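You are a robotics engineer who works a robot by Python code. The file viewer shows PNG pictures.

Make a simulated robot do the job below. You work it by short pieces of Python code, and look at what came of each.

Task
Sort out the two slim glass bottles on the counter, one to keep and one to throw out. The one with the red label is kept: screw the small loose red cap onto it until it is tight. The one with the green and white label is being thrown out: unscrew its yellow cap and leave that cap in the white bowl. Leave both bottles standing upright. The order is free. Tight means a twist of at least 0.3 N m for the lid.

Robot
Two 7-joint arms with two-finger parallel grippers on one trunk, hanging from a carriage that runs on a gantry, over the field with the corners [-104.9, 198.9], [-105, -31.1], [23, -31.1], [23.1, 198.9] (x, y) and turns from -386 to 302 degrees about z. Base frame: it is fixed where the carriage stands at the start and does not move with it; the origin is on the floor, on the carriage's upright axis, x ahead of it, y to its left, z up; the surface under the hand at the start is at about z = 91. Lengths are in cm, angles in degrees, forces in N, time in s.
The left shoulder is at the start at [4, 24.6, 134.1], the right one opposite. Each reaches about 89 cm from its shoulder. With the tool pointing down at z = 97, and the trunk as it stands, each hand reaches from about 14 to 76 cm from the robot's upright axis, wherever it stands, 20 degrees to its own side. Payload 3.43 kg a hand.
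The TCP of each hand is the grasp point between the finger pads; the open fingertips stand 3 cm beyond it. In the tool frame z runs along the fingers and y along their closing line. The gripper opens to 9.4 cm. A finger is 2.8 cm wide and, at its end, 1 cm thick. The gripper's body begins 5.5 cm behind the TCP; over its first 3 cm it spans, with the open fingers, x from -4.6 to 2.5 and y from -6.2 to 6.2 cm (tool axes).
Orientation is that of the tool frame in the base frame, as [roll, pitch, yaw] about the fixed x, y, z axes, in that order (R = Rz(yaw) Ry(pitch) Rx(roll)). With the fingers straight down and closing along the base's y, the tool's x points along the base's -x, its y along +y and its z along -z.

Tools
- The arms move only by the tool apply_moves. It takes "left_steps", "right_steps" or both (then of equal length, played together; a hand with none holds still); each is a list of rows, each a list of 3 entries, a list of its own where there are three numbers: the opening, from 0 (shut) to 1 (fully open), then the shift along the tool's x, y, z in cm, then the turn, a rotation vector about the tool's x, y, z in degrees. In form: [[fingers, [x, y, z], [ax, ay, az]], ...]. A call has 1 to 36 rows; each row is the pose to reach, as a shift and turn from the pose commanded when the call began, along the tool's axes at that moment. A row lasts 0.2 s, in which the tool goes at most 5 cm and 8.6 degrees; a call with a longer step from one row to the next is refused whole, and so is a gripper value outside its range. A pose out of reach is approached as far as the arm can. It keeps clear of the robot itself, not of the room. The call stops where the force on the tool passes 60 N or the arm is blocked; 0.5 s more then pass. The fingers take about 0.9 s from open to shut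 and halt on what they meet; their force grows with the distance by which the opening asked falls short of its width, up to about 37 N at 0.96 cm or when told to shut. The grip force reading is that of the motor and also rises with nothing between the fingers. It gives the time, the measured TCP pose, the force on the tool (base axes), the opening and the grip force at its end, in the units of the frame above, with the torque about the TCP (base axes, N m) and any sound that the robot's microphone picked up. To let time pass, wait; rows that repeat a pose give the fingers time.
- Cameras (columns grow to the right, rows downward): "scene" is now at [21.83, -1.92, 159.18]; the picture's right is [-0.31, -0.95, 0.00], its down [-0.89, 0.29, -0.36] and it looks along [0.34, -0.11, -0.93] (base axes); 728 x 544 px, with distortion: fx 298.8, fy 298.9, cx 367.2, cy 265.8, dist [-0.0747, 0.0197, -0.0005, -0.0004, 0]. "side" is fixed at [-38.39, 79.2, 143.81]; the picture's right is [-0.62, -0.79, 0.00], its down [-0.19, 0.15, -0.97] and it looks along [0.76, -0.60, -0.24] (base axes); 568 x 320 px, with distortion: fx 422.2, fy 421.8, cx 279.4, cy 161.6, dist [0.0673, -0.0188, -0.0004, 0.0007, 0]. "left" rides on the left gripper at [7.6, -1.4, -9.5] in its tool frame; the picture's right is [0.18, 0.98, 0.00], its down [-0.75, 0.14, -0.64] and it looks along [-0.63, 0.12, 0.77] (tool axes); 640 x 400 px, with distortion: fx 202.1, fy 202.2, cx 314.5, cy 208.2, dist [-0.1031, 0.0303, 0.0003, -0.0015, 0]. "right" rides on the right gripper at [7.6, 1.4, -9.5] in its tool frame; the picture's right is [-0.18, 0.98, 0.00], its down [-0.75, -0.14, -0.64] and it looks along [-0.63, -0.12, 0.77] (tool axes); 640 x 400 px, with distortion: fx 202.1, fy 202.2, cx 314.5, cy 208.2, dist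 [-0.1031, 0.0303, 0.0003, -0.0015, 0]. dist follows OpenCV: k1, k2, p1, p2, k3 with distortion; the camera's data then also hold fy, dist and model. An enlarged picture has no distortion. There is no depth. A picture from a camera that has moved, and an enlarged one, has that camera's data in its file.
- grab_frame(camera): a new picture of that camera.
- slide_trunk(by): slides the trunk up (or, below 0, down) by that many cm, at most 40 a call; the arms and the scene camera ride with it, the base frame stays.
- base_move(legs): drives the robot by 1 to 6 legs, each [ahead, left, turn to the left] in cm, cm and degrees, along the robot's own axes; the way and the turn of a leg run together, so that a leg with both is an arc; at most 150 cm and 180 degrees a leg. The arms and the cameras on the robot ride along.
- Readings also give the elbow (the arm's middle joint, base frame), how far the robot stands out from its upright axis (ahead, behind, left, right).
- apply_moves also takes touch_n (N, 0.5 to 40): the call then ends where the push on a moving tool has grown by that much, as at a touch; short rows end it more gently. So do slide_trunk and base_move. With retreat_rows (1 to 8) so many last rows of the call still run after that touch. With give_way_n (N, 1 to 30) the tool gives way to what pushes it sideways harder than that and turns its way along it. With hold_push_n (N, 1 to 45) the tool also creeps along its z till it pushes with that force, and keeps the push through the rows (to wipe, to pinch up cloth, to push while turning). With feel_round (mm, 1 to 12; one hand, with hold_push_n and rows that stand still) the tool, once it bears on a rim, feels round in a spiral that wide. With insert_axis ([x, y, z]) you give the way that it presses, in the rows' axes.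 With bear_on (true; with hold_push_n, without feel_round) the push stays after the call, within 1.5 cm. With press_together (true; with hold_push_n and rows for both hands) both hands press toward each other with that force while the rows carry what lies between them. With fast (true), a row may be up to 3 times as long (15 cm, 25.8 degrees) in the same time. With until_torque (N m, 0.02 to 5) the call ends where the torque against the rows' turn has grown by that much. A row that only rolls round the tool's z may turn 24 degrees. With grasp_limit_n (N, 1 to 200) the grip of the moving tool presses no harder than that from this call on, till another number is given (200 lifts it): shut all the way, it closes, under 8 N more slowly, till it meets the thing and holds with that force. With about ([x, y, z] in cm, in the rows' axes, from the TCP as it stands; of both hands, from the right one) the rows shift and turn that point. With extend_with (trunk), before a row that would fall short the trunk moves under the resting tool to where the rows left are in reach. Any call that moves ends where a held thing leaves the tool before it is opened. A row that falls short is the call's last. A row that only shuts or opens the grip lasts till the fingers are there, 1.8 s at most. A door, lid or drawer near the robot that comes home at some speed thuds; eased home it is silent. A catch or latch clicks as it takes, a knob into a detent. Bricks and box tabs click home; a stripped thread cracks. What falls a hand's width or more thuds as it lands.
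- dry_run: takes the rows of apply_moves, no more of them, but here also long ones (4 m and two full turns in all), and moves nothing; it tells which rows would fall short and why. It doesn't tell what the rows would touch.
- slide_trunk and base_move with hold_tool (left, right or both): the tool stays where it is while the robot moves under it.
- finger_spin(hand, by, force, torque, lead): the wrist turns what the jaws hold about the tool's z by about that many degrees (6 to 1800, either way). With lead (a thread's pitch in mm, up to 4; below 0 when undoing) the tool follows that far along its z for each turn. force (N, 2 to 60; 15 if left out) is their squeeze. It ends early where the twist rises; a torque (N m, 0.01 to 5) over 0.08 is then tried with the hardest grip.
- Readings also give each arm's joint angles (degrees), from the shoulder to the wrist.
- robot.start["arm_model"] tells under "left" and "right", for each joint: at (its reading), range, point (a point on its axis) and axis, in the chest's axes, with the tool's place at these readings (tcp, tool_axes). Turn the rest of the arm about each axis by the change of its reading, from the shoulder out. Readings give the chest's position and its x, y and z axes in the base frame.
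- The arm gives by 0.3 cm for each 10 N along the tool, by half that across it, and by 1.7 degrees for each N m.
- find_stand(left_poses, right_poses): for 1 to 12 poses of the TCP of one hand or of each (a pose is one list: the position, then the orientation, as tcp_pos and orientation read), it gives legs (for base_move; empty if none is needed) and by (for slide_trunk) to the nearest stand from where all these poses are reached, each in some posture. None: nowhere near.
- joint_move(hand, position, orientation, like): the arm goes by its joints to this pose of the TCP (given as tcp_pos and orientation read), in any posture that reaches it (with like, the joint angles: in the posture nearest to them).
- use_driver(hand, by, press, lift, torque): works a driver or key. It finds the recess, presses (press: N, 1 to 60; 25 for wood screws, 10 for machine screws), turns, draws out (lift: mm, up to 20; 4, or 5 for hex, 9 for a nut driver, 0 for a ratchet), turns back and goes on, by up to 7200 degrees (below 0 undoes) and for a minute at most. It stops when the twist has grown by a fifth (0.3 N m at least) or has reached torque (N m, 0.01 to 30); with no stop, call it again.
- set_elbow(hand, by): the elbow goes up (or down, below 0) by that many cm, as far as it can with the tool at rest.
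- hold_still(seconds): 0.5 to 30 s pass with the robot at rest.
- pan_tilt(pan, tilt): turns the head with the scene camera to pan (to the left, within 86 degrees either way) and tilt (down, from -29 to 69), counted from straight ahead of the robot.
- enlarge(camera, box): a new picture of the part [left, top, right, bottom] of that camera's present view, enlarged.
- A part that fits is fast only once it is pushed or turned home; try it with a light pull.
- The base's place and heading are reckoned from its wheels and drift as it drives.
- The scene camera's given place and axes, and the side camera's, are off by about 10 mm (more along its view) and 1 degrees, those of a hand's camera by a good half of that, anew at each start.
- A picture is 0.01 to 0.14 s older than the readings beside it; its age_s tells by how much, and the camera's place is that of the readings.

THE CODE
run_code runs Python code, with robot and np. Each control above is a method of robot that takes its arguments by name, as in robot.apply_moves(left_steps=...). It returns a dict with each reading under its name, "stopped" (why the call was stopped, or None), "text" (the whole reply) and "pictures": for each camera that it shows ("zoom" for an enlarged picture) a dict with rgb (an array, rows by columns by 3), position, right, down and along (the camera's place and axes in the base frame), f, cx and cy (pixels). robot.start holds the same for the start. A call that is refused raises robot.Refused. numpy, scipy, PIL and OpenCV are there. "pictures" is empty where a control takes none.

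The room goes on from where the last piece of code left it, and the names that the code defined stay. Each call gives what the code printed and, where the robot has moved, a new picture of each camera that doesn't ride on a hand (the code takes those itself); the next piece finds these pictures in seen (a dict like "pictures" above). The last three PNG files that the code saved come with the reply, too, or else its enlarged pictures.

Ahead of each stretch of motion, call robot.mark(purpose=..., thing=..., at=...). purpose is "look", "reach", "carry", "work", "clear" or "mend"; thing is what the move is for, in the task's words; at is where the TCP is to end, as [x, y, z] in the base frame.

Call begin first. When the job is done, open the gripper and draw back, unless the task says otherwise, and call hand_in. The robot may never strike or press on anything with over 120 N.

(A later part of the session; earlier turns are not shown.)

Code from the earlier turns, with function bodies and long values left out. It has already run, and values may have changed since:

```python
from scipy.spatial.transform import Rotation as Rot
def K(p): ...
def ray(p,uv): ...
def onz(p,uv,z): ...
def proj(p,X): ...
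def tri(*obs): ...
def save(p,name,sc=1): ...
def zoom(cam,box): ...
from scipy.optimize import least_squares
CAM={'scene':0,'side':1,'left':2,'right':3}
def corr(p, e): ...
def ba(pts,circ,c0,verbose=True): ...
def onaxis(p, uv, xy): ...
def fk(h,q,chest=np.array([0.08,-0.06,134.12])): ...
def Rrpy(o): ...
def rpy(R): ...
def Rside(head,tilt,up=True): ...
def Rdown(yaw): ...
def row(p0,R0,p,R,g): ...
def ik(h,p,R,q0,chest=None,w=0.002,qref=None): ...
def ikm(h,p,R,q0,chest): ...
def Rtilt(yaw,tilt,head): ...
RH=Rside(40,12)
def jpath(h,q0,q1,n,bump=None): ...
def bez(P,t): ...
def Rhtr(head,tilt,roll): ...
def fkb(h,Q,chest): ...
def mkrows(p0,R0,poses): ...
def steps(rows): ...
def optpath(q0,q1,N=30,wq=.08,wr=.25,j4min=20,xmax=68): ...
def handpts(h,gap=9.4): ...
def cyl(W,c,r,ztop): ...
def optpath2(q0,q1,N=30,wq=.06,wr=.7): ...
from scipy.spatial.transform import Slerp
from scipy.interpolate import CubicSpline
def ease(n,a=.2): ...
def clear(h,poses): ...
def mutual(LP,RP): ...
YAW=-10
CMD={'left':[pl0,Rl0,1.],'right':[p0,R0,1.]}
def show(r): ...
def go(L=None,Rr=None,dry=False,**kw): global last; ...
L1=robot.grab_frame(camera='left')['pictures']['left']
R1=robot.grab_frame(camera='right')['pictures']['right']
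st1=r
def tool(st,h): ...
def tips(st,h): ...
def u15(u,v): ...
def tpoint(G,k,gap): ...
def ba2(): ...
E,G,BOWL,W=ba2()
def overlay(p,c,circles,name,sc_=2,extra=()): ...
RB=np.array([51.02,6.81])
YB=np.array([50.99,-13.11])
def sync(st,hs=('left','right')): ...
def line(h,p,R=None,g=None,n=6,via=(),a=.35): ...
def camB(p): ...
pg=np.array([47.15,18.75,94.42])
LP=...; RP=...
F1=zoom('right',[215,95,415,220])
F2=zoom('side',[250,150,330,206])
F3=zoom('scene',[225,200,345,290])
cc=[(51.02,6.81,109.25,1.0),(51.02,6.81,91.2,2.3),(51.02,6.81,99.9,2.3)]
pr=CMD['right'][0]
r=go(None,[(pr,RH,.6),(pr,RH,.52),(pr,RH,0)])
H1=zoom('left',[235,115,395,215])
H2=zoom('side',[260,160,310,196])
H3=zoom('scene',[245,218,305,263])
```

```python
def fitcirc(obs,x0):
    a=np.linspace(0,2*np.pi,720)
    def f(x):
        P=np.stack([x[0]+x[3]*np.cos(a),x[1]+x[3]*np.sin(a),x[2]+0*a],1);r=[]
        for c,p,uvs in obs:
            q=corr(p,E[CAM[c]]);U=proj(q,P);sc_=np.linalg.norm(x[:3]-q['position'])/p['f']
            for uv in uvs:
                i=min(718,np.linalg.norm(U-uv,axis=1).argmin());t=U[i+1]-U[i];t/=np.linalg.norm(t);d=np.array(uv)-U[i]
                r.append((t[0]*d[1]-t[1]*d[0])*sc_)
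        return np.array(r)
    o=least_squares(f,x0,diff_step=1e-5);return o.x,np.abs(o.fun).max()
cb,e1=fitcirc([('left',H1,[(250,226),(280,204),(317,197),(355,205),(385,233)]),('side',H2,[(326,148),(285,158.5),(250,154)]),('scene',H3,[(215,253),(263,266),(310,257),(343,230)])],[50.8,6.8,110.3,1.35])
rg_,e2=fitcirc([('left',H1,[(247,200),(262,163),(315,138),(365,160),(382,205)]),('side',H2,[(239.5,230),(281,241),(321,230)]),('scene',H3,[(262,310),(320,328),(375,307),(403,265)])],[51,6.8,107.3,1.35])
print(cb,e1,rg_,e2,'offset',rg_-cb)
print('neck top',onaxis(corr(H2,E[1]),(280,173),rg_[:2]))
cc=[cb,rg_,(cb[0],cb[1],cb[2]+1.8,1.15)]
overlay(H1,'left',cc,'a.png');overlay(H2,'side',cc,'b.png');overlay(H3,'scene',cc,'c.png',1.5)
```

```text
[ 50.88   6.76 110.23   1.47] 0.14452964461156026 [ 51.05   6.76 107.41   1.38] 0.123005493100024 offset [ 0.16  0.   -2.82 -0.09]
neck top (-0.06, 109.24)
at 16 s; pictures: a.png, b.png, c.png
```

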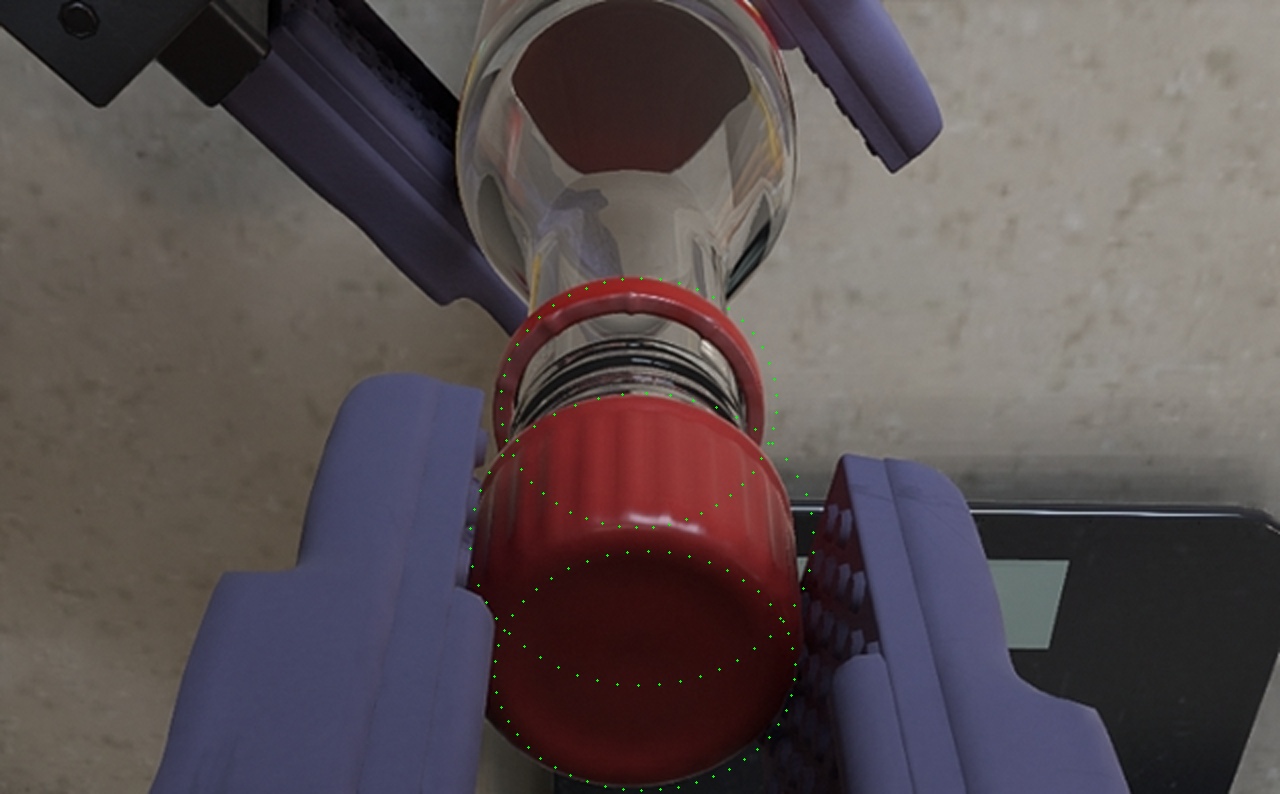

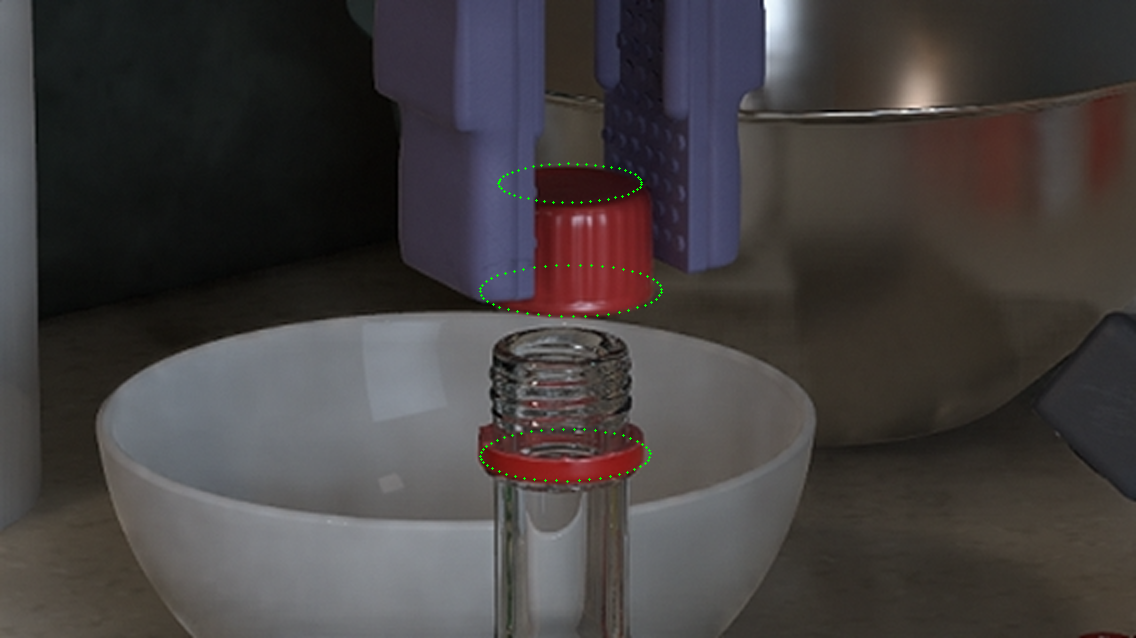

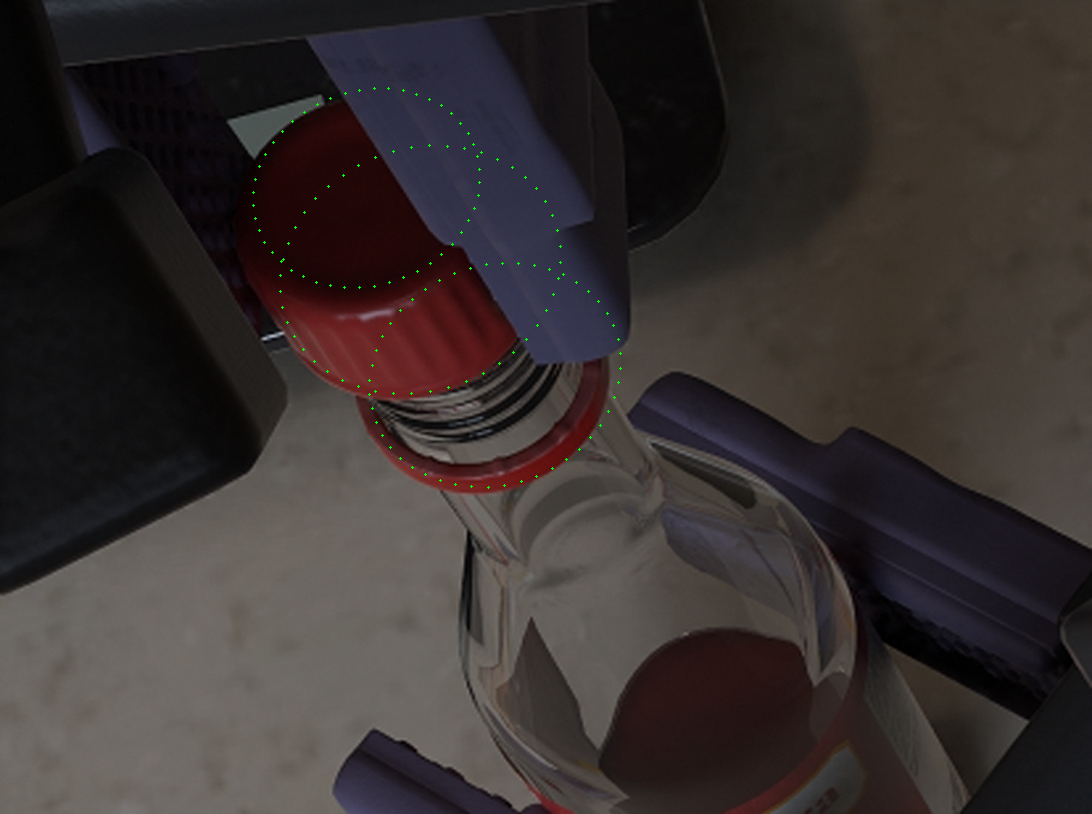

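```python
robot.mark(purpose='carry',thing='small loose red cap, set on the neck of the bottle with the red label',at=[51.0,6.8,111.5])
CMD['left'][0]=np.array([50.8,6.82,113.66]);Rl=Rdown(YAW)
LP=[(np.array([51.0,6.82,z]),Rl,0) for z in np.arange(113.35,110.9,-.24)]
r=go(LP,touch_n=3);st5=r
print(r['text'])
H1=zoom('left',[235,115,395,215]);H2=zoom('side',[260,160,310,196]);H3=zoom('scene',[245,218,305,263])
```

```text
stopped stopped in row 11 (left hand): the force on the tool changed by as much as was asked; the commanded pose now lies on the row's line, as far along as the tool got t 18.4
left tcp_pos=[51.02, 6.76, 111.66] orientation=[179.7, 0.1, 170.2] contact_force=[-0.5, 0.6, 0.3] ft_torque=[-0.09, 0.07, 0.0] finger_gap=2.69 grip_force=14.5 joint angles=[112.3, 14.5, -114.7, 91.2, -70.8, 20.9, 155.8]
right tcp_pos=[51.06, 6.84, 97.57] orientation=[179.0, -78.0, 40.7] contact_force=[-0.2, -0.1, -0.4] ft_torque=[0.05, 0.01, 0.0] finger_gap=4.92 grip_force=36.3 joint angles=[21.1, 22.5, -63.9, 99.0, 14.2, -19.8, -151.4]
{"left joints allow a turn about the tool's z of": [340.0, -20.0], 'robot x, y, heading': [-0.14, 0.29, 0.1], 'chest position': [0.04, -0.07, 133.79], 'stopped in row 11 (left hand)': "the force on the tool changed by as much as was asked; the commanded pose now lies on the row's line, as far along as the tool got"}
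time_s: 18.4
left_tcp_pos: [51.02, 6.76, 111.66]
left_orientation: [179.7, 0.1, 170.2]
left_contact_force: [-0.5, 0.6, 0.3]
left_ft_torque: [-0.09, 0.07, 0.0]
left_finger_gap: 2.69
left_grip_force: 14.5
left_joint angles: [112.3, 14.5, -114.7, 91.2, -70.8, 20.9, 155.8]
left_elbow: [35.49, 30.38, 145.57]
right_tcp_pos: [51.06, 6.84, 97.57]
right_orientation: [179.0, -78.0, 40.7]
right_contact_force: [-0.2, -0.1, -0.4]
right_ft_torque: [0.05, 0.01, 0.0]
right_finger_gap: 4.92
right_grip_force: 36.3
right_joint angles: [21.1, 22.5, -63.9, 99.0, 14.2, -19.8, -151.4]
right_elbow: [16.86, -34.91, 104.18]
left joints allow a turn about the tool's z of: [340.0, -20.0]
trunk travel left (down, up): [-57.3, 20.8]
robot x, y, heading: [-0.14, 0.29, 0.1]
stands out: [55.8, 9.4, 37.8, 42.5]
chest position: [0.04, -0.07, 133.79]
chest axes: [[1.0, 0.0, 0.0], [0.0, 1.0, 0.0], [0.0, 0.0, 1.0]]
head pan, tilt: [-18.2, 68.8]
stopped in row 11 (left hand): the force on the tool changed by as much as was asked; the commanded pose now lies on the row's line, as far along as the tool got
at 18 s; pictures: scene, side, 088_zoom.png, 089_zoom.png, 090_zoom.png
```

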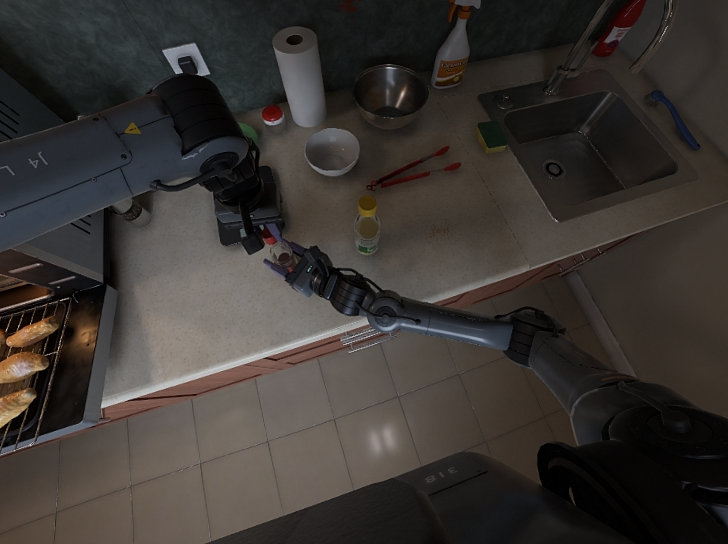

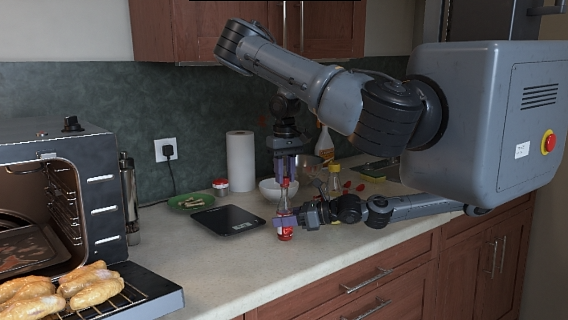

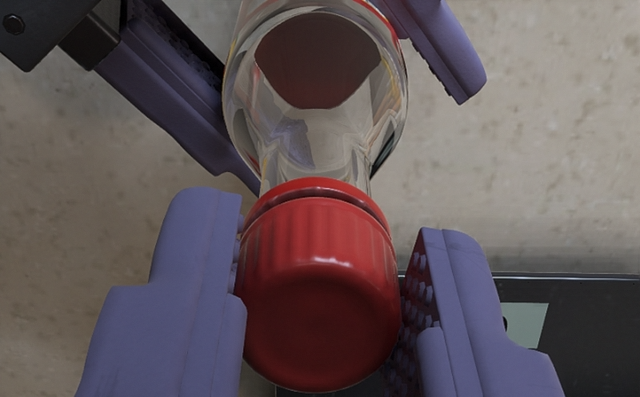

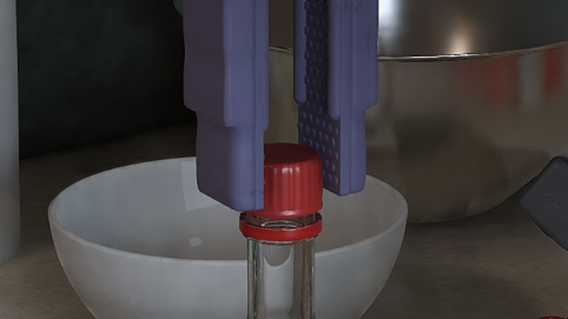

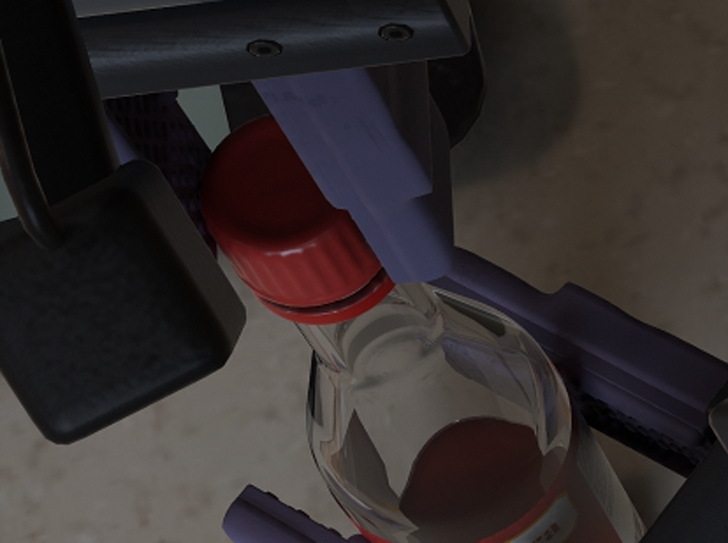

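```python
robot.mark(purpose='work',thing='small loose red cap: screw it onto the bottle with the red label',at=[51.0,6.8,111.3])
angs=np.cumsum([5,10]+[13]*24)
rows=[[0,[0,0,0],[0,0,float(a)]] for a in angs]
d=robot.dry_run(left_steps=rows)['text'];print(d)
if d.startswith('every'):
    r=robot.apply_moves(left_steps=rows,hold_push_n=4,until_torque=0.2);show(r);st6=r
    H1=zoom('left',[235,115,395,215]);H2=zoom('side',[260,160,310,196]);H3=zoom('scene',[235,210,335,285])
```

```text
every row is in reach
stopped stopped in row 22 (left hand): the torque grew by the amount asked; the commanded pose is now the measured one t 23.3
left tcp_pos=[51.09, 6.8, 111.35] orientation=[-179.8, 0.3, -85.2] contact_force=[-0.5, 0.3, -0.4] ft_torque=[0.02, -0.01, -0.34] finger_gap=2.67 grip_force=14.5 joint angles=[131.7, -0.1, -146.3, 97.1, -30.9, 35.7, -80.4]
right tcp_pos=[51.05, 6.85, 97.57] orientation=[178.8, -77.9, 41.0] contact_force=[-0.7, 0.6, -0.5] ft_torque=[-0.04, 0.03, 0.34] finger_gap=4.92 grip_force=36.1 joint angles=[21.2, 22.6, -63.9, 99.0, 14.0, -19.7, -151.3]
{"left joints allow a turn about the tool's z of": [90.0, -270.0], 'robot x, y, heading': [-0.14, 0.29, 0.1], 'chest position': [0.04, -0.07, 133.79], 'stopped in row 22 (left hand)': 'the torque grew by the amount asked; the commanded pose is now the measured one'}
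at 23 s; pictures: scene, side, 094_zoom.png, 095_zoom.png, 096_zoom.png
```

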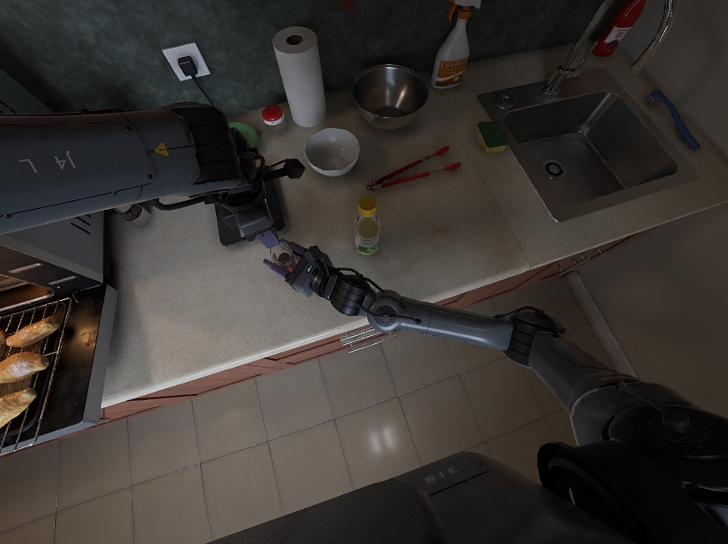

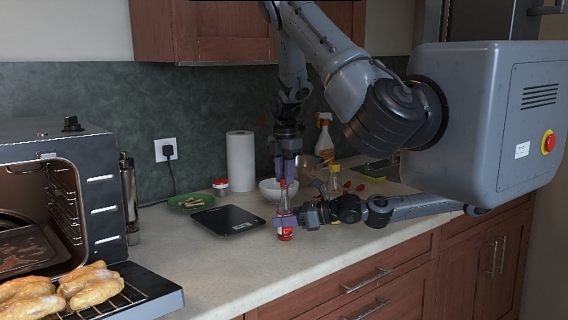

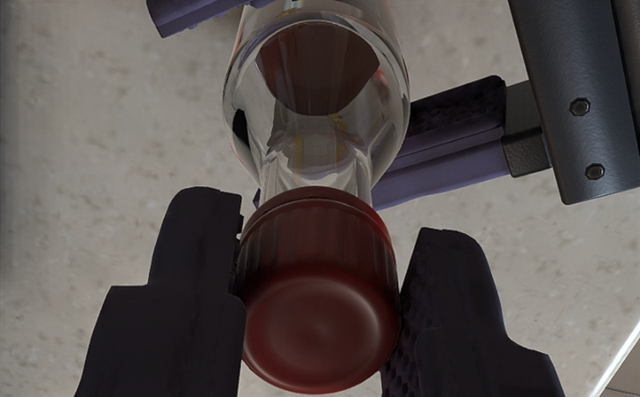

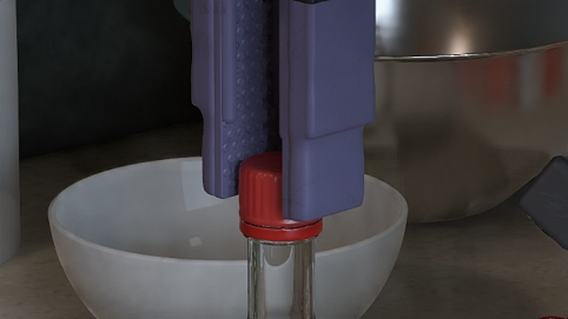

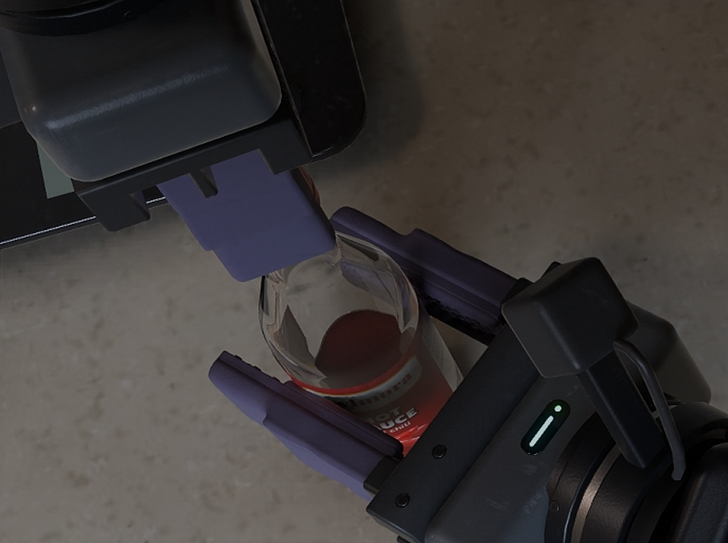

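```python
rows=[[0,[0,0,0],[0,0,float(a)]] for a in np.arange(1,17)*1.5]
r=robot.apply_moves(left_steps=rows,until_torque=0.18,grasp_limit_n=32);show(r);st7=r
H1=zoom('left',[235,115,395,215]);H2=zoom('side',[260,160,310,196])
```

```text
stopped stopped in row 4 (left hand): the torque grew by the amount asked; the commanded pose is now the measured one t 24.4
left tcp_pos=[51.11, 6.8, 111.35] orientation=[-179.8, 0.1, -86.6] contact_force=[0.8, 0.1, 1.2] ft_torque=[0.0, -0.02, -0.22] finger_gap=2.64 grip_force=28.5 joint angles=[130.7, 1.2, -144.5, 96.9, -33.6, 34.9, -83.2]
right tcp_pos=[51.09, 6.8, 97.57] orientation=[177.9, -77.9, 41.4] contact_force=[0.1, -1.1, -0.5] ft_torque=[0.03, -0.03, 0.21] finger_gap=4.92 grip_force=36.1 joint angles=[21.0, 22.3, -64.0, 99.0, 14.8, -20.0, -151.9]
{"left joints allow a turn about the tool's z of": [90.0, -270.0], 'robot x, y, heading': [-0.14, 0.29, 0.1], 'chest position': [0.04, -0.08, 133.83], 'stopped in row 4 (left hand)': 'the torque grew by the amount asked; the commanded pose is now the measured one'}
at 24 s; pictures: scene, side, 099_zoom.png, 100_zoom.png
```

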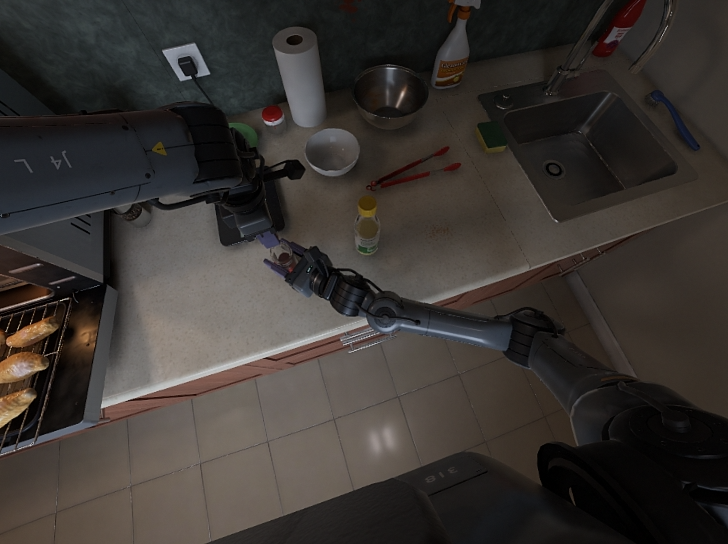

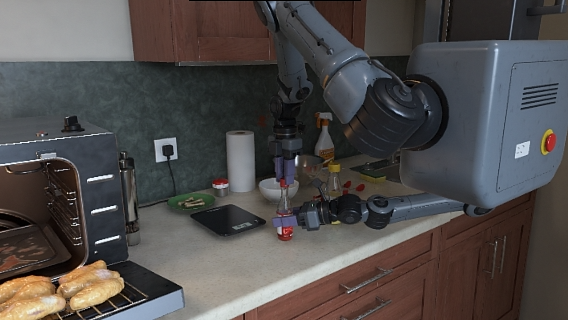

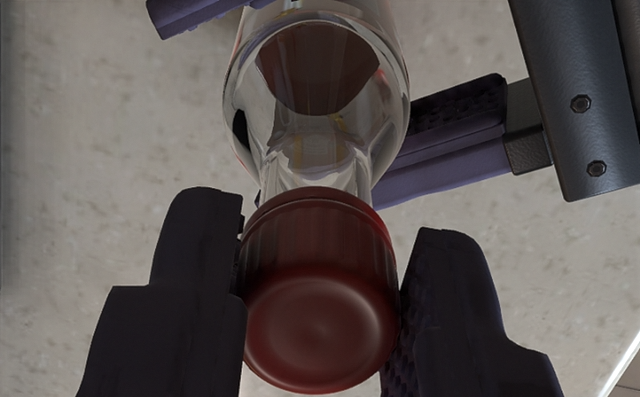

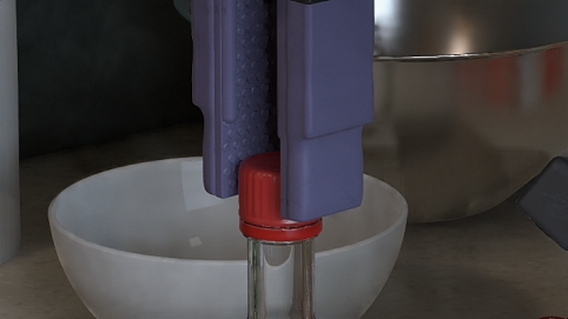

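```python
rows=[[0,[0,0,0],[0,0,float(a)]] for a in (.8,1.6,2.4,3.0,3.0)]
r=robot.apply_moves(left_steps=rows,until_torque=0.5);show(r);st7=r
H1=zoom('left',[235,115,395,215]);H2=zoom('side',[240,172,340,246])
```

```text
stopped None t 26.0
left tcp_pos=[51.09, 6.77, 111.36] orientation=[-179.9, 0.1, -89.6] contact_force=[-0.7, -0.4, 0.9] ft_torque=[0.02, 0.03, 0.3] finger_gap=2.64 grip_force=28.6 joint angles=[128.0, 4.2, -139.8, 96.0, -40.5, 33.4, -90.0]
right tcp_pos=[51.05, 6.8, 97.57] orientation=[178.1, -77.8, 40.4] contact_force=[-1.0, 0.0, -0.1] ft_torque=[0.0, -0.01, -0.24] finger_gap=4.89 grip_force=35.2 joint angles=[20.7, 22.0, -64.1, 99.1, 15.8, -20.7, -152.4]
{"left joints allow a turn about the tool's z of": [80.0, -280.0], 'robot x, y, heading': [-0.14, 0.29, 0.1], 'chest position': [0.03, -0.07, 133.84]}
at 26 s; pictures: scene, side, 103_zoom.png, 104_zoom.png
```

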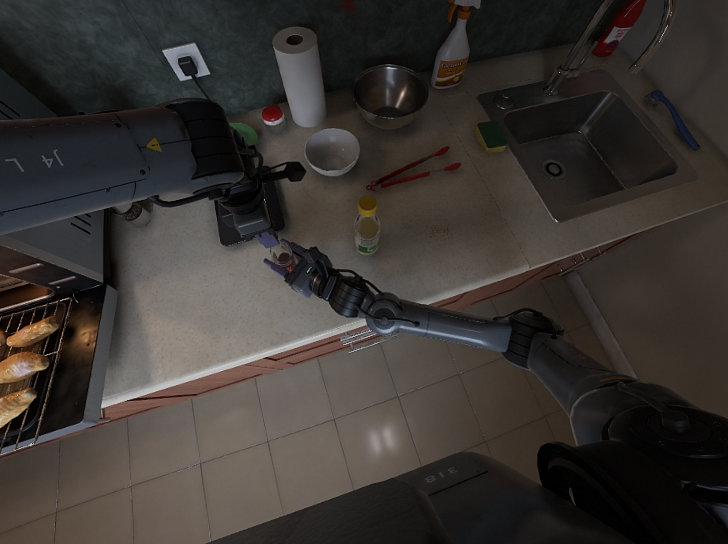

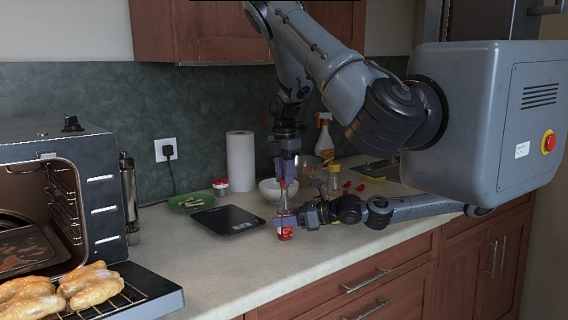

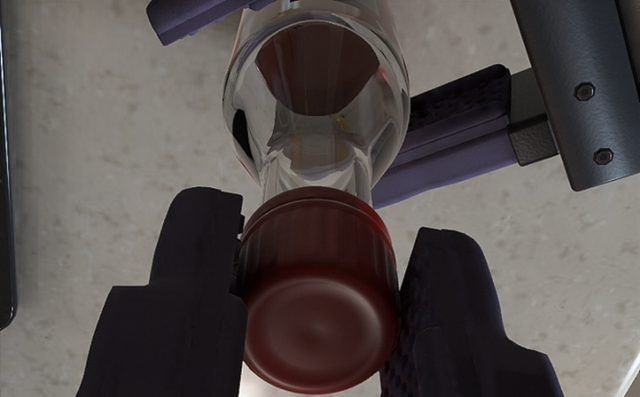

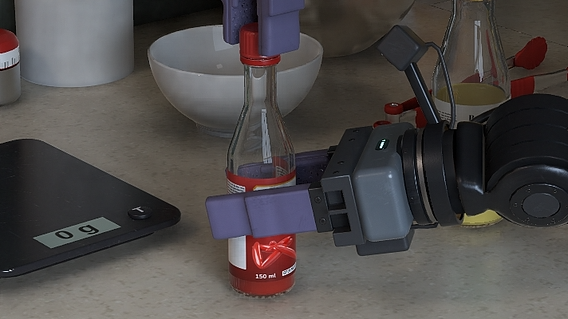

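```python
rows=[[0,[0,0,0],[0,0,float(a)]] for a in (1,2,3,4,4.5)]
r=robot.apply_moves(left_steps=rows,until_torque=0.7);show(r);st7=r
H1=zoom('left',[235,115,395,215]);H2=zoom('side',[240,172,340,246])
```

```text
stopped None t 27.4
left tcp_pos=[51.05, 6.76, 111.36] orientation=[-179.8, 0.1, -93.9] contact_force=[1.6, -0.7, 0.5] ft_torque=[0.0, 0.02, 0.47] finger_gap=2.64 grip_force=28.3 joint angles=[124.4, 7.6, -133.6, 95.2, -49.1, 30.4, -98.3]
right tcp_pos=[51.06, 6.78, 97.58] orientation=[177.8, -78.0, 40.3] contact_force=[-0.7, -0.1, 0.8] ft_torque=[-0.01, -0.09, -0.46] finger_gap=4.88 grip_force=34.1 joint angles=[20.6, 21.9, -64.1, 99.1, 16.3, -20.8, -152.7]
{"left joints allow a turn about the tool's z of": [80.0, -280.0], 'robot x, y, heading': [-0.14, 0.29, 0.1], 'chest position': [0.04, -0.07, 133.81]}
at 27 s; pictures: scene, side, 107_zoom.png, 108_zoom.png
```

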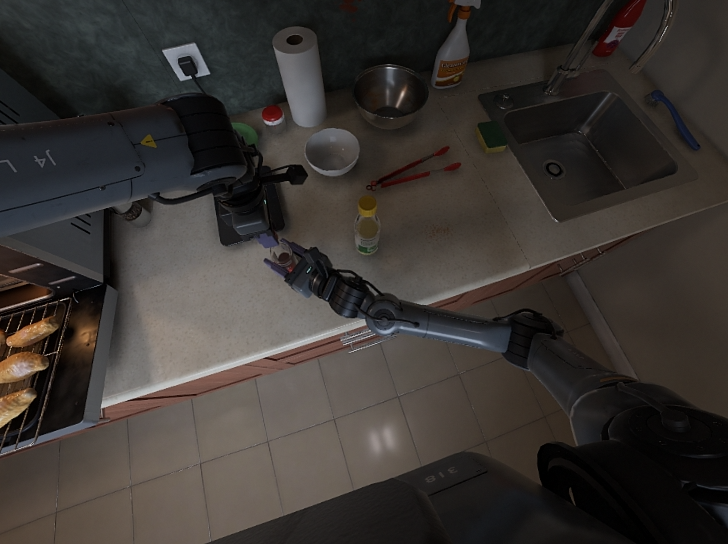

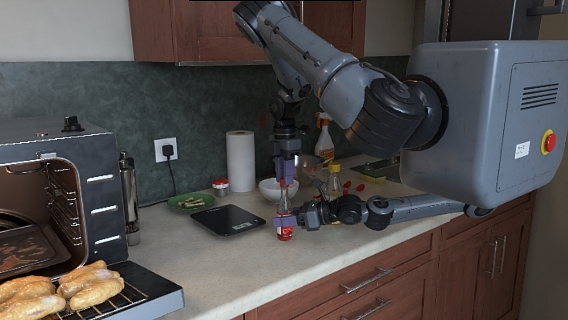

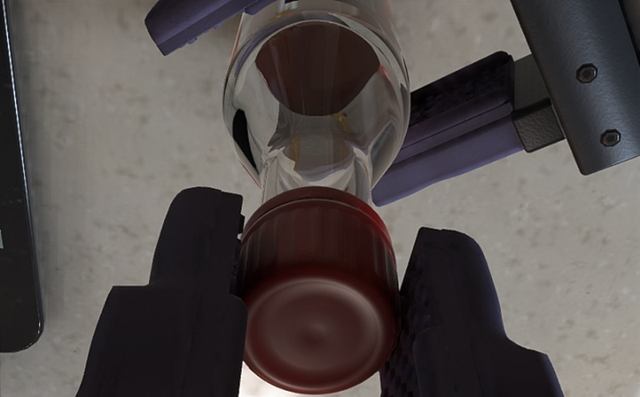

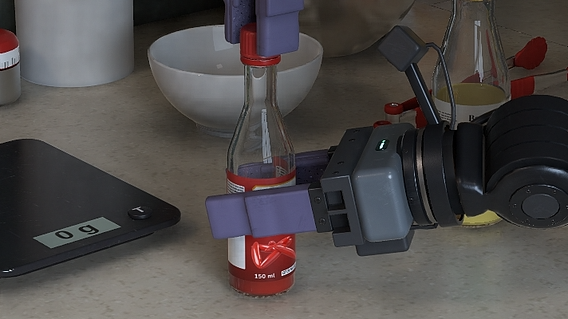

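```python
CMD['left']=[np.array([51.04,6.79,111.36]),Rdown(-274.6),0.];CMD['right']=[np.array([51.03,6.81,97.55]),RH,0.]
YY=-320
def plan():
    pl,Rl,_=CMD['left'];pr=CMD['right'][0]
    n=20;ts=ease(n,.25)
    LP=[(bez([pl,pl+[0,0,7],[51,2,118.5],[*YB,118.5],[*YB,115.3]],t),Rdown(-274.6+(YY+274.6)*t),.5+.14*t) for t in ts]
    a=RH[:,2];gy=np.r_[YB,98.0]
    cs=CubicSpline([0,.2,.42,.66,.86,1.],[pr,pr-6*a,[41.2,-3.5,100.3],[39.6,-13,100.4],[41.2,-19.2,100.1],gy-8.5*a])
    RP=[(cs(t),RH,.74+.12*t) for t in ts]
    return LP,RP
LP,RP=plan()
print(np.array([p for p,_,_ in RP]))
for i in range(0,20): print(i,clear('right',RP[i:i+1])['yel'],clear('right',RP[i:i+1])['red'],LP[i][0])
print(mutual(LP,RP))
go(LP,RP,dry=True)
ext=LP[1::2]+[(np.r_[YB,112],Rdown(YY+a),0) for a in range(0,321,20)]+[(np.r_[YB,116],Rdown(YY+320),0)]
go(ext,None,dry=True)
```

```text
[[ 50.89   6.67  97.58]
 [ 50.42   6.25  97.69]
 [ 49.55   5.53  97.92]
 [ 48.26   4.48  98.29]
 [ 46.67   3.16  98.76]
 [ 45.01   1.62  99.25]
 [ 43.41  -0.11  99.72]
 [ 42.    -2.05 100.1 ]
 [ 40.9   -4.19 100.37]
 [ 40.16  -6.52 100.49]
 [ 39.74  -8.97 100.5 ]
 [ 39.58 -11.46 100.45]
 [ 39.65 -13.92 100.37]
 [ 39.91 -16.2  100.29]
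 [ 40.44 -18.07 100.2 ]
 [ 41.29 -19.27 100.09]
 [ 42.37 -19.62  99.98]
 [ 43.47 -19.27  99.87]
 [ 44.31 -18.71  99.8 ]
 [ 44.62 -18.45  99.77]]
0 6.2 1.2 [ 51.04   6.79 111.62]
1 6.1 1.2 [ 51.04   6.75 112.35]
2 6.1 1.3 [ 51.04   6.59 113.36]
3 6.1 1.3 [ 51.04   6.22 114.45]
4 6.2 2.0 [ 51.03   5.58 115.44]
5 6.0 3.6 [ 51.03   4.67 116.24]
6 6.0 5.5 [ 51.02   3.51 116.86]
7 5.7 7.5 [ 51.02   2.12 117.31]
8 4.9 9.4 [ 51.01   0.53 117.63]
9 4.4 11.4 [ 51.01  -1.23 117.82]
10 3.3 13.3 [ 51.    -3.09 117.89]
11 2.9 15.1 [ 51.    -5.02 117.86]
12 3.4 16.9 [ 51.    -6.93 117.72]
13 4.3 18.5 [ 50.99  -8.74 117.48]
14 5.2 19.8 [ 50.99 -10.37 117.14]
15 5.6 20.5 [ 50.99 -11.7  116.7 ]
16 5.4 20.3 [ 50.99 -12.58 116.21]
17 4.7 19.5 [ 50.99 -12.99 115.75]
18 3.9 18.7 [ 50.99 -13.1  115.42]
19 3.6 18.3 [ 50.99 -13.11 115.3 ]
3.0362531301361146
['n 20 len 24 max 1.9 rot 45 max 2.8 dv 45 max 2.8', 'n 20 len 35 max 2.5 rot 0 max 0.0 dv 0 max 0.0']
every row is in reach
['n 28 len 32 max 4.0 rot 365 max 20.0 dv 365 max 20.0']
every row is in reach
at 27 s; pictures: scene, side
```

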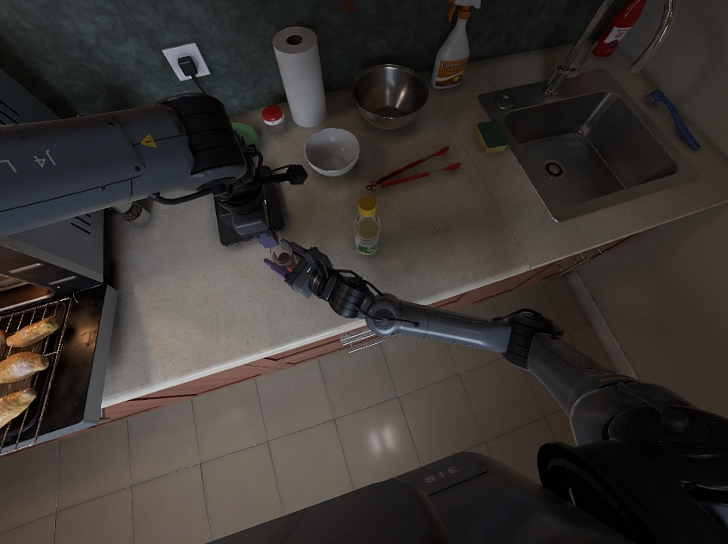

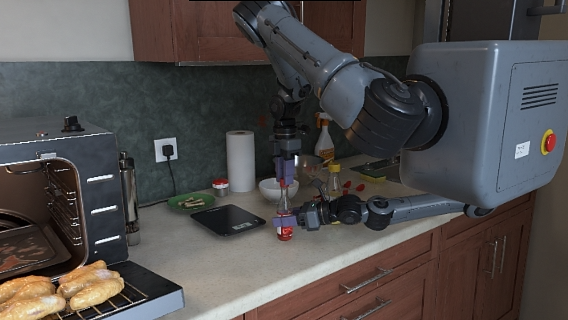

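```python
robot.mark(purpose='clear',thing='red cap and bottle with the red label',at=[51.04,6.79,111.36])
pl,Rl,_=CMD['left'];pr=CMD['right'][0]
r=go([(pl,Rl,.5),(pl,Rl,.5)],[(pr,RH,0),(pr,RH,.74)])
if r['left_finger_gap']>4 and r['right_finger_gap']>6.3 and not r['stopped']:
    robot.mark(purpose='reach',thing='yellow cap (left hand) and bottle with the green and white label (right hand)',at=[50.99,-13.11,112.0])
    r=go(LP,RP);st8=r
    J1=zoom('left',[235,115,395,215]);J2=zoom('side',[300,140,370,192]);J3=zoom('right',[190,20,440,200]);J4=zoom('scene',[320,170,420,260])
    cc=[(*YB,110.66,1.6),(*YB,108.4,1.82),(*YB,91.3,2.87),(*YB,100.3,2.87)]
    overlay(J1,'left',cc,'a.png');overlay(J2,'side',cc,'b.png');overlay(J3,'right',cc,'c.png')
```

```text
stopped None t 29.0
left tcp_pos=[51.04, 6.75, 111.36] orientation=[-179.7, 0.1, -94.3] contact_force=[0.8, -0.7, -0.5] ft_torque=[0.03, -0.01, -0.01] finger_gap=4.74 grip_force=0.1 joint angles=[124.5, 7.5, -133.7, 95.2, -48.9, 30.5, -98.7]
right tcp_pos=[51.12, 6.82, 97.57] orientation=[178.5, -77.9, 40.6] contact_force=[-0.8, -0.6, 0.0] ft_torque=[-0.02, -0.06, -0.01] finger_gap=6.97 grip_force=0.0 joint angles=[21.0, 22.2, -64.0, 99.0, 15.0, -20.4, -151.9]
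{"left joints allow a turn about the tool's z of": [80.0, -280.0], "right joints allow a turn about the tool's z of": [170.0, -70.0], 'robot x, y, heading': [-0.14, 0.29, 0.1], 'chest position': [0.04, -0.07, 133.8]}
stopped None t 33.5
left tcp_pos=[51.18, -13.06, 115.23] orientation=[-179.8, 0.5, -139.6] contact_force=[0.8, -0.3, 0.6] ft_torque=[0.01, 0.0, 0.01] finger_gap=6.02 grip_force=0.0 joint angles=[122.6, -21.8, -130.2, 64.7, -51.2, 48.2, -136.9]
right tcp_pos=[44.25, -18.24, 100.07] orientation=[176.7, -78.0, 42.4] contact_force=[-0.6, -0.1, 0.2] ft_torque=[0.03, -0.03, 0.01] finger_gap=8.18 grip_force=0.1 joint angles=[7.7, 66.2, -56.6, 120.7, 18.4, -3.0, -135.0]
{"left joints allow a turn about the tool's z of": [30.0, -330.0], "right joints allow a turn about the tool's z of": [320.0, -40.0], 'robot x, y, heading': [-0.14, 0.29, 0.1], 'chest position': [-0.02, 0.01, 134.08]}
at 33 s; pictures: scene, side, a.png, b.png, c.png
```

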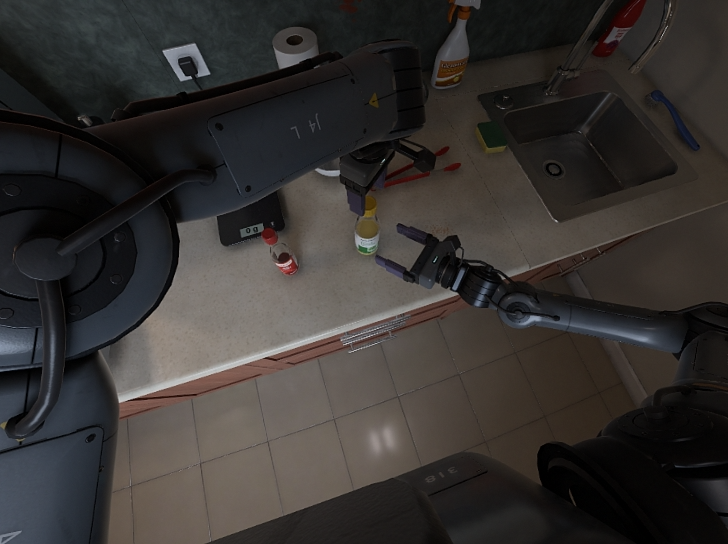

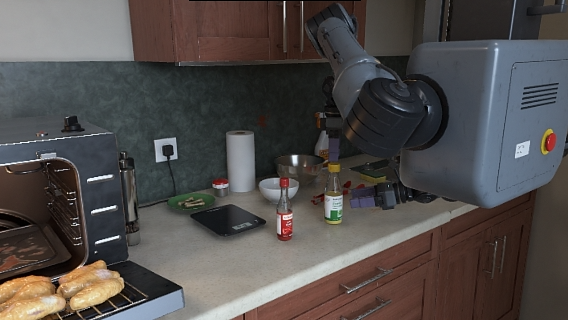

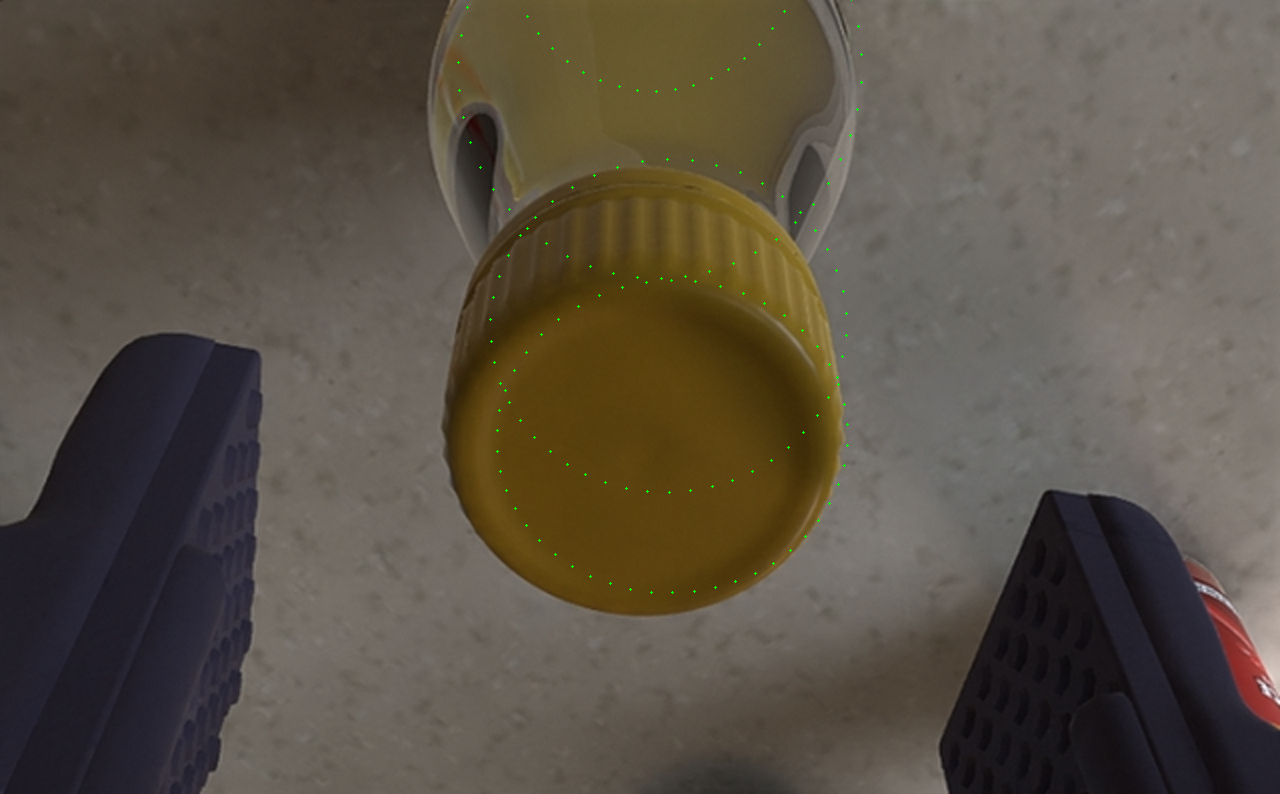

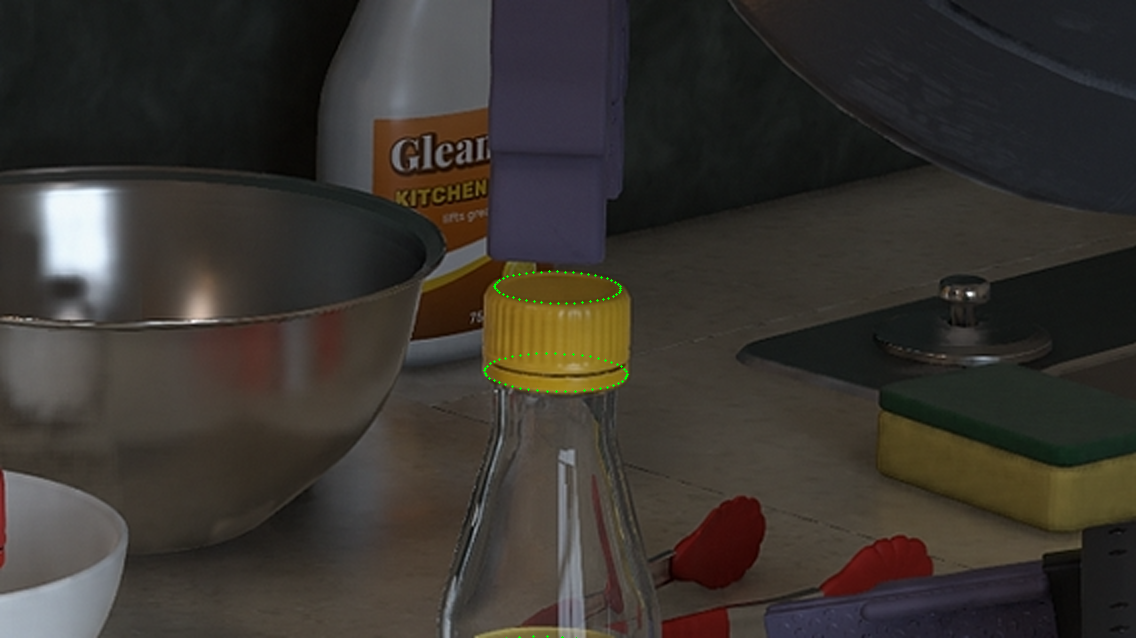

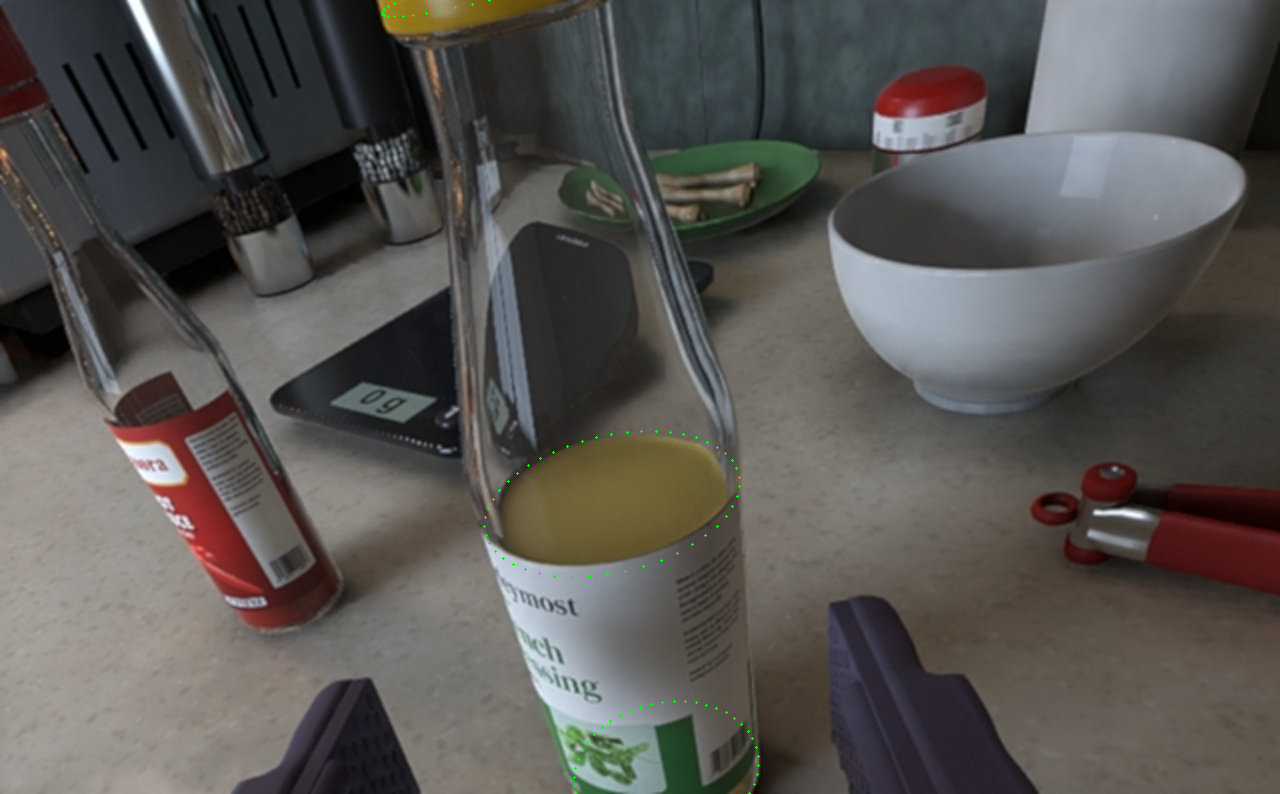

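```python
MOUNT={}
for h,p in(('left',L1),('right',R1)):
    q=corr(p,E[CAM[h]]);tp,tR,_=tool(st1,h);MOUNT[h]=(tR.T@(q['position']-tp),tR.T@camB(q))
def incam(h,p,tp=np.zeros(3),tR=np.eye(3)):
    q=dict(p);q['position']=tp+tR@MOUNT[h][0];q['right'],q['down'],q['along']=(tR@MOUNT[h][1]).T;return q
q=incam('left',J1)
print('tips',proj(q,[tpoint(G,('tip',1,-1),6.02),tpoint(G,('tip',1,1),6.02)]),'seen (130,176) (522,245)')
for dz in(4.5,4.6,4.7): print(onz(q,(322,222),dz))
print('side: finger near',onaxis(corr(J2,E[1]),(274,129),YB),'far',onaxis(corr(J2,E[1]),(284,100),YB),'cap',onaxis(corr(J2,E[1]),(279,144),YB))
tp,tR,g=tool(st8,'left');print(proj(corr(J2,E[1]),[CMD['left'][0]+CMD['left'][1]@[0,g/2+.8,2.98],tp+tR@[0,g/2+.8,2.98]]))
for nm,(tp,tR) in(('cmd',CMD['right'][:2]),('meas',tool(st8,'right')[:2])):
    q=incam('right',J3,tp,tR);L_=[]
    for uv in((256,302),(373,290)):
        o,v=ray(q,uv);L_.append(np.arctan2(v[1],v[0]))
    a=np.mean(L_);d=2.9/np.sin(abs(L_[0]-L_[1])/2);c=o[:2]+d*np.array([np.cos(a),np.sin(a)]);print(nm,c,'lateral',(c-YB)@RH[:2,1])
```

```text
tips [[127.22 176.13]
 [521.74 245.09]] seen (130,176) (522,245)
[0.36 0.08 4.5 ]
[0.3  0.09 4.6 ]
[0.25 0.1  4.7 ]
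side: finger near (-0.24, 111.4) far (0.23, 112.94) cap (0.03, 110.62)
[[273.17 130.02]
 [269.7  131.03]]
cmd [ 51.66 -12.93] lateral 0.2980512959174987
meas [ 51.37 -12.86] lateral 0.05246011176509912
at 33 s; pictures: none, as the robot has not moved
```

```python
def blend(h,st,w):
    p,R,_=tool(st,h);CMD[h][0]=CMD[h][0]*(1-w)+p*w;CMD[h][1]=Slerp([0,1],Rot.from_matrix([CMD[h][1],R]))(w).as_matrix()
blend('right',st8,.8);blend('left',st8,.6)
gy=np.r_[YB,98.0];gl=np.r_[YB,112.1]
LP=line('left',gl,Rdown(YY),.58,n=8);RP=line('right',gy,RH,.82,n=8)
LP+=[LP[-1]]*3;RP+=[(gy,RH,.73),(gy,RH,.66),(gy,RH,0)]
r=go(LP,RP);st9=r
J1=zoom('left',[235,135,395,235]);J2=zoom('side',[300,150,370,228]);J4=zoom('scene',[320,170,420,260])
```

```text
stopped None t 37.0
left tcp_pos=[51.05, -13.17, 112.15] orientation=[179.9, -0.2, -139.6] contact_force=[0.6, -0.6, -0.2] ft_torque=[0.01, 0.0, 0.02] finger_gap=5.64 grip_force=0.1 joint angles=[118.4, -21.6, -129.9, 64.1, -52.0, 44.9, -137.8]
right tcp_pos=[50.99, -13.26, 98.02] orientation=[179.3, -77.9, 40.2] contact_force=[-0.3, -1.3, -0.4] ft_torque=[-0.08, 0.03, 0.01] finger_gap=6.08 grip_force=37.3 joint angles=[17.1, 51.9, -57.1, 109.0, 9.3, -5.5, -135.4]
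{"left joints allow a turn about the tool's z of": [40.0, -330.0], "right joints allow a turn about the tool's z of": [350.0, -40.0], 'robot x, y, heading': [-0.14, 0.29, 0.1], 'chest position': [-0.02, -0.0, 134.03]}
at 37 s; pictures: scene, side, 121_zoom.png, 122_zoom.png, 123_zoom.png
```

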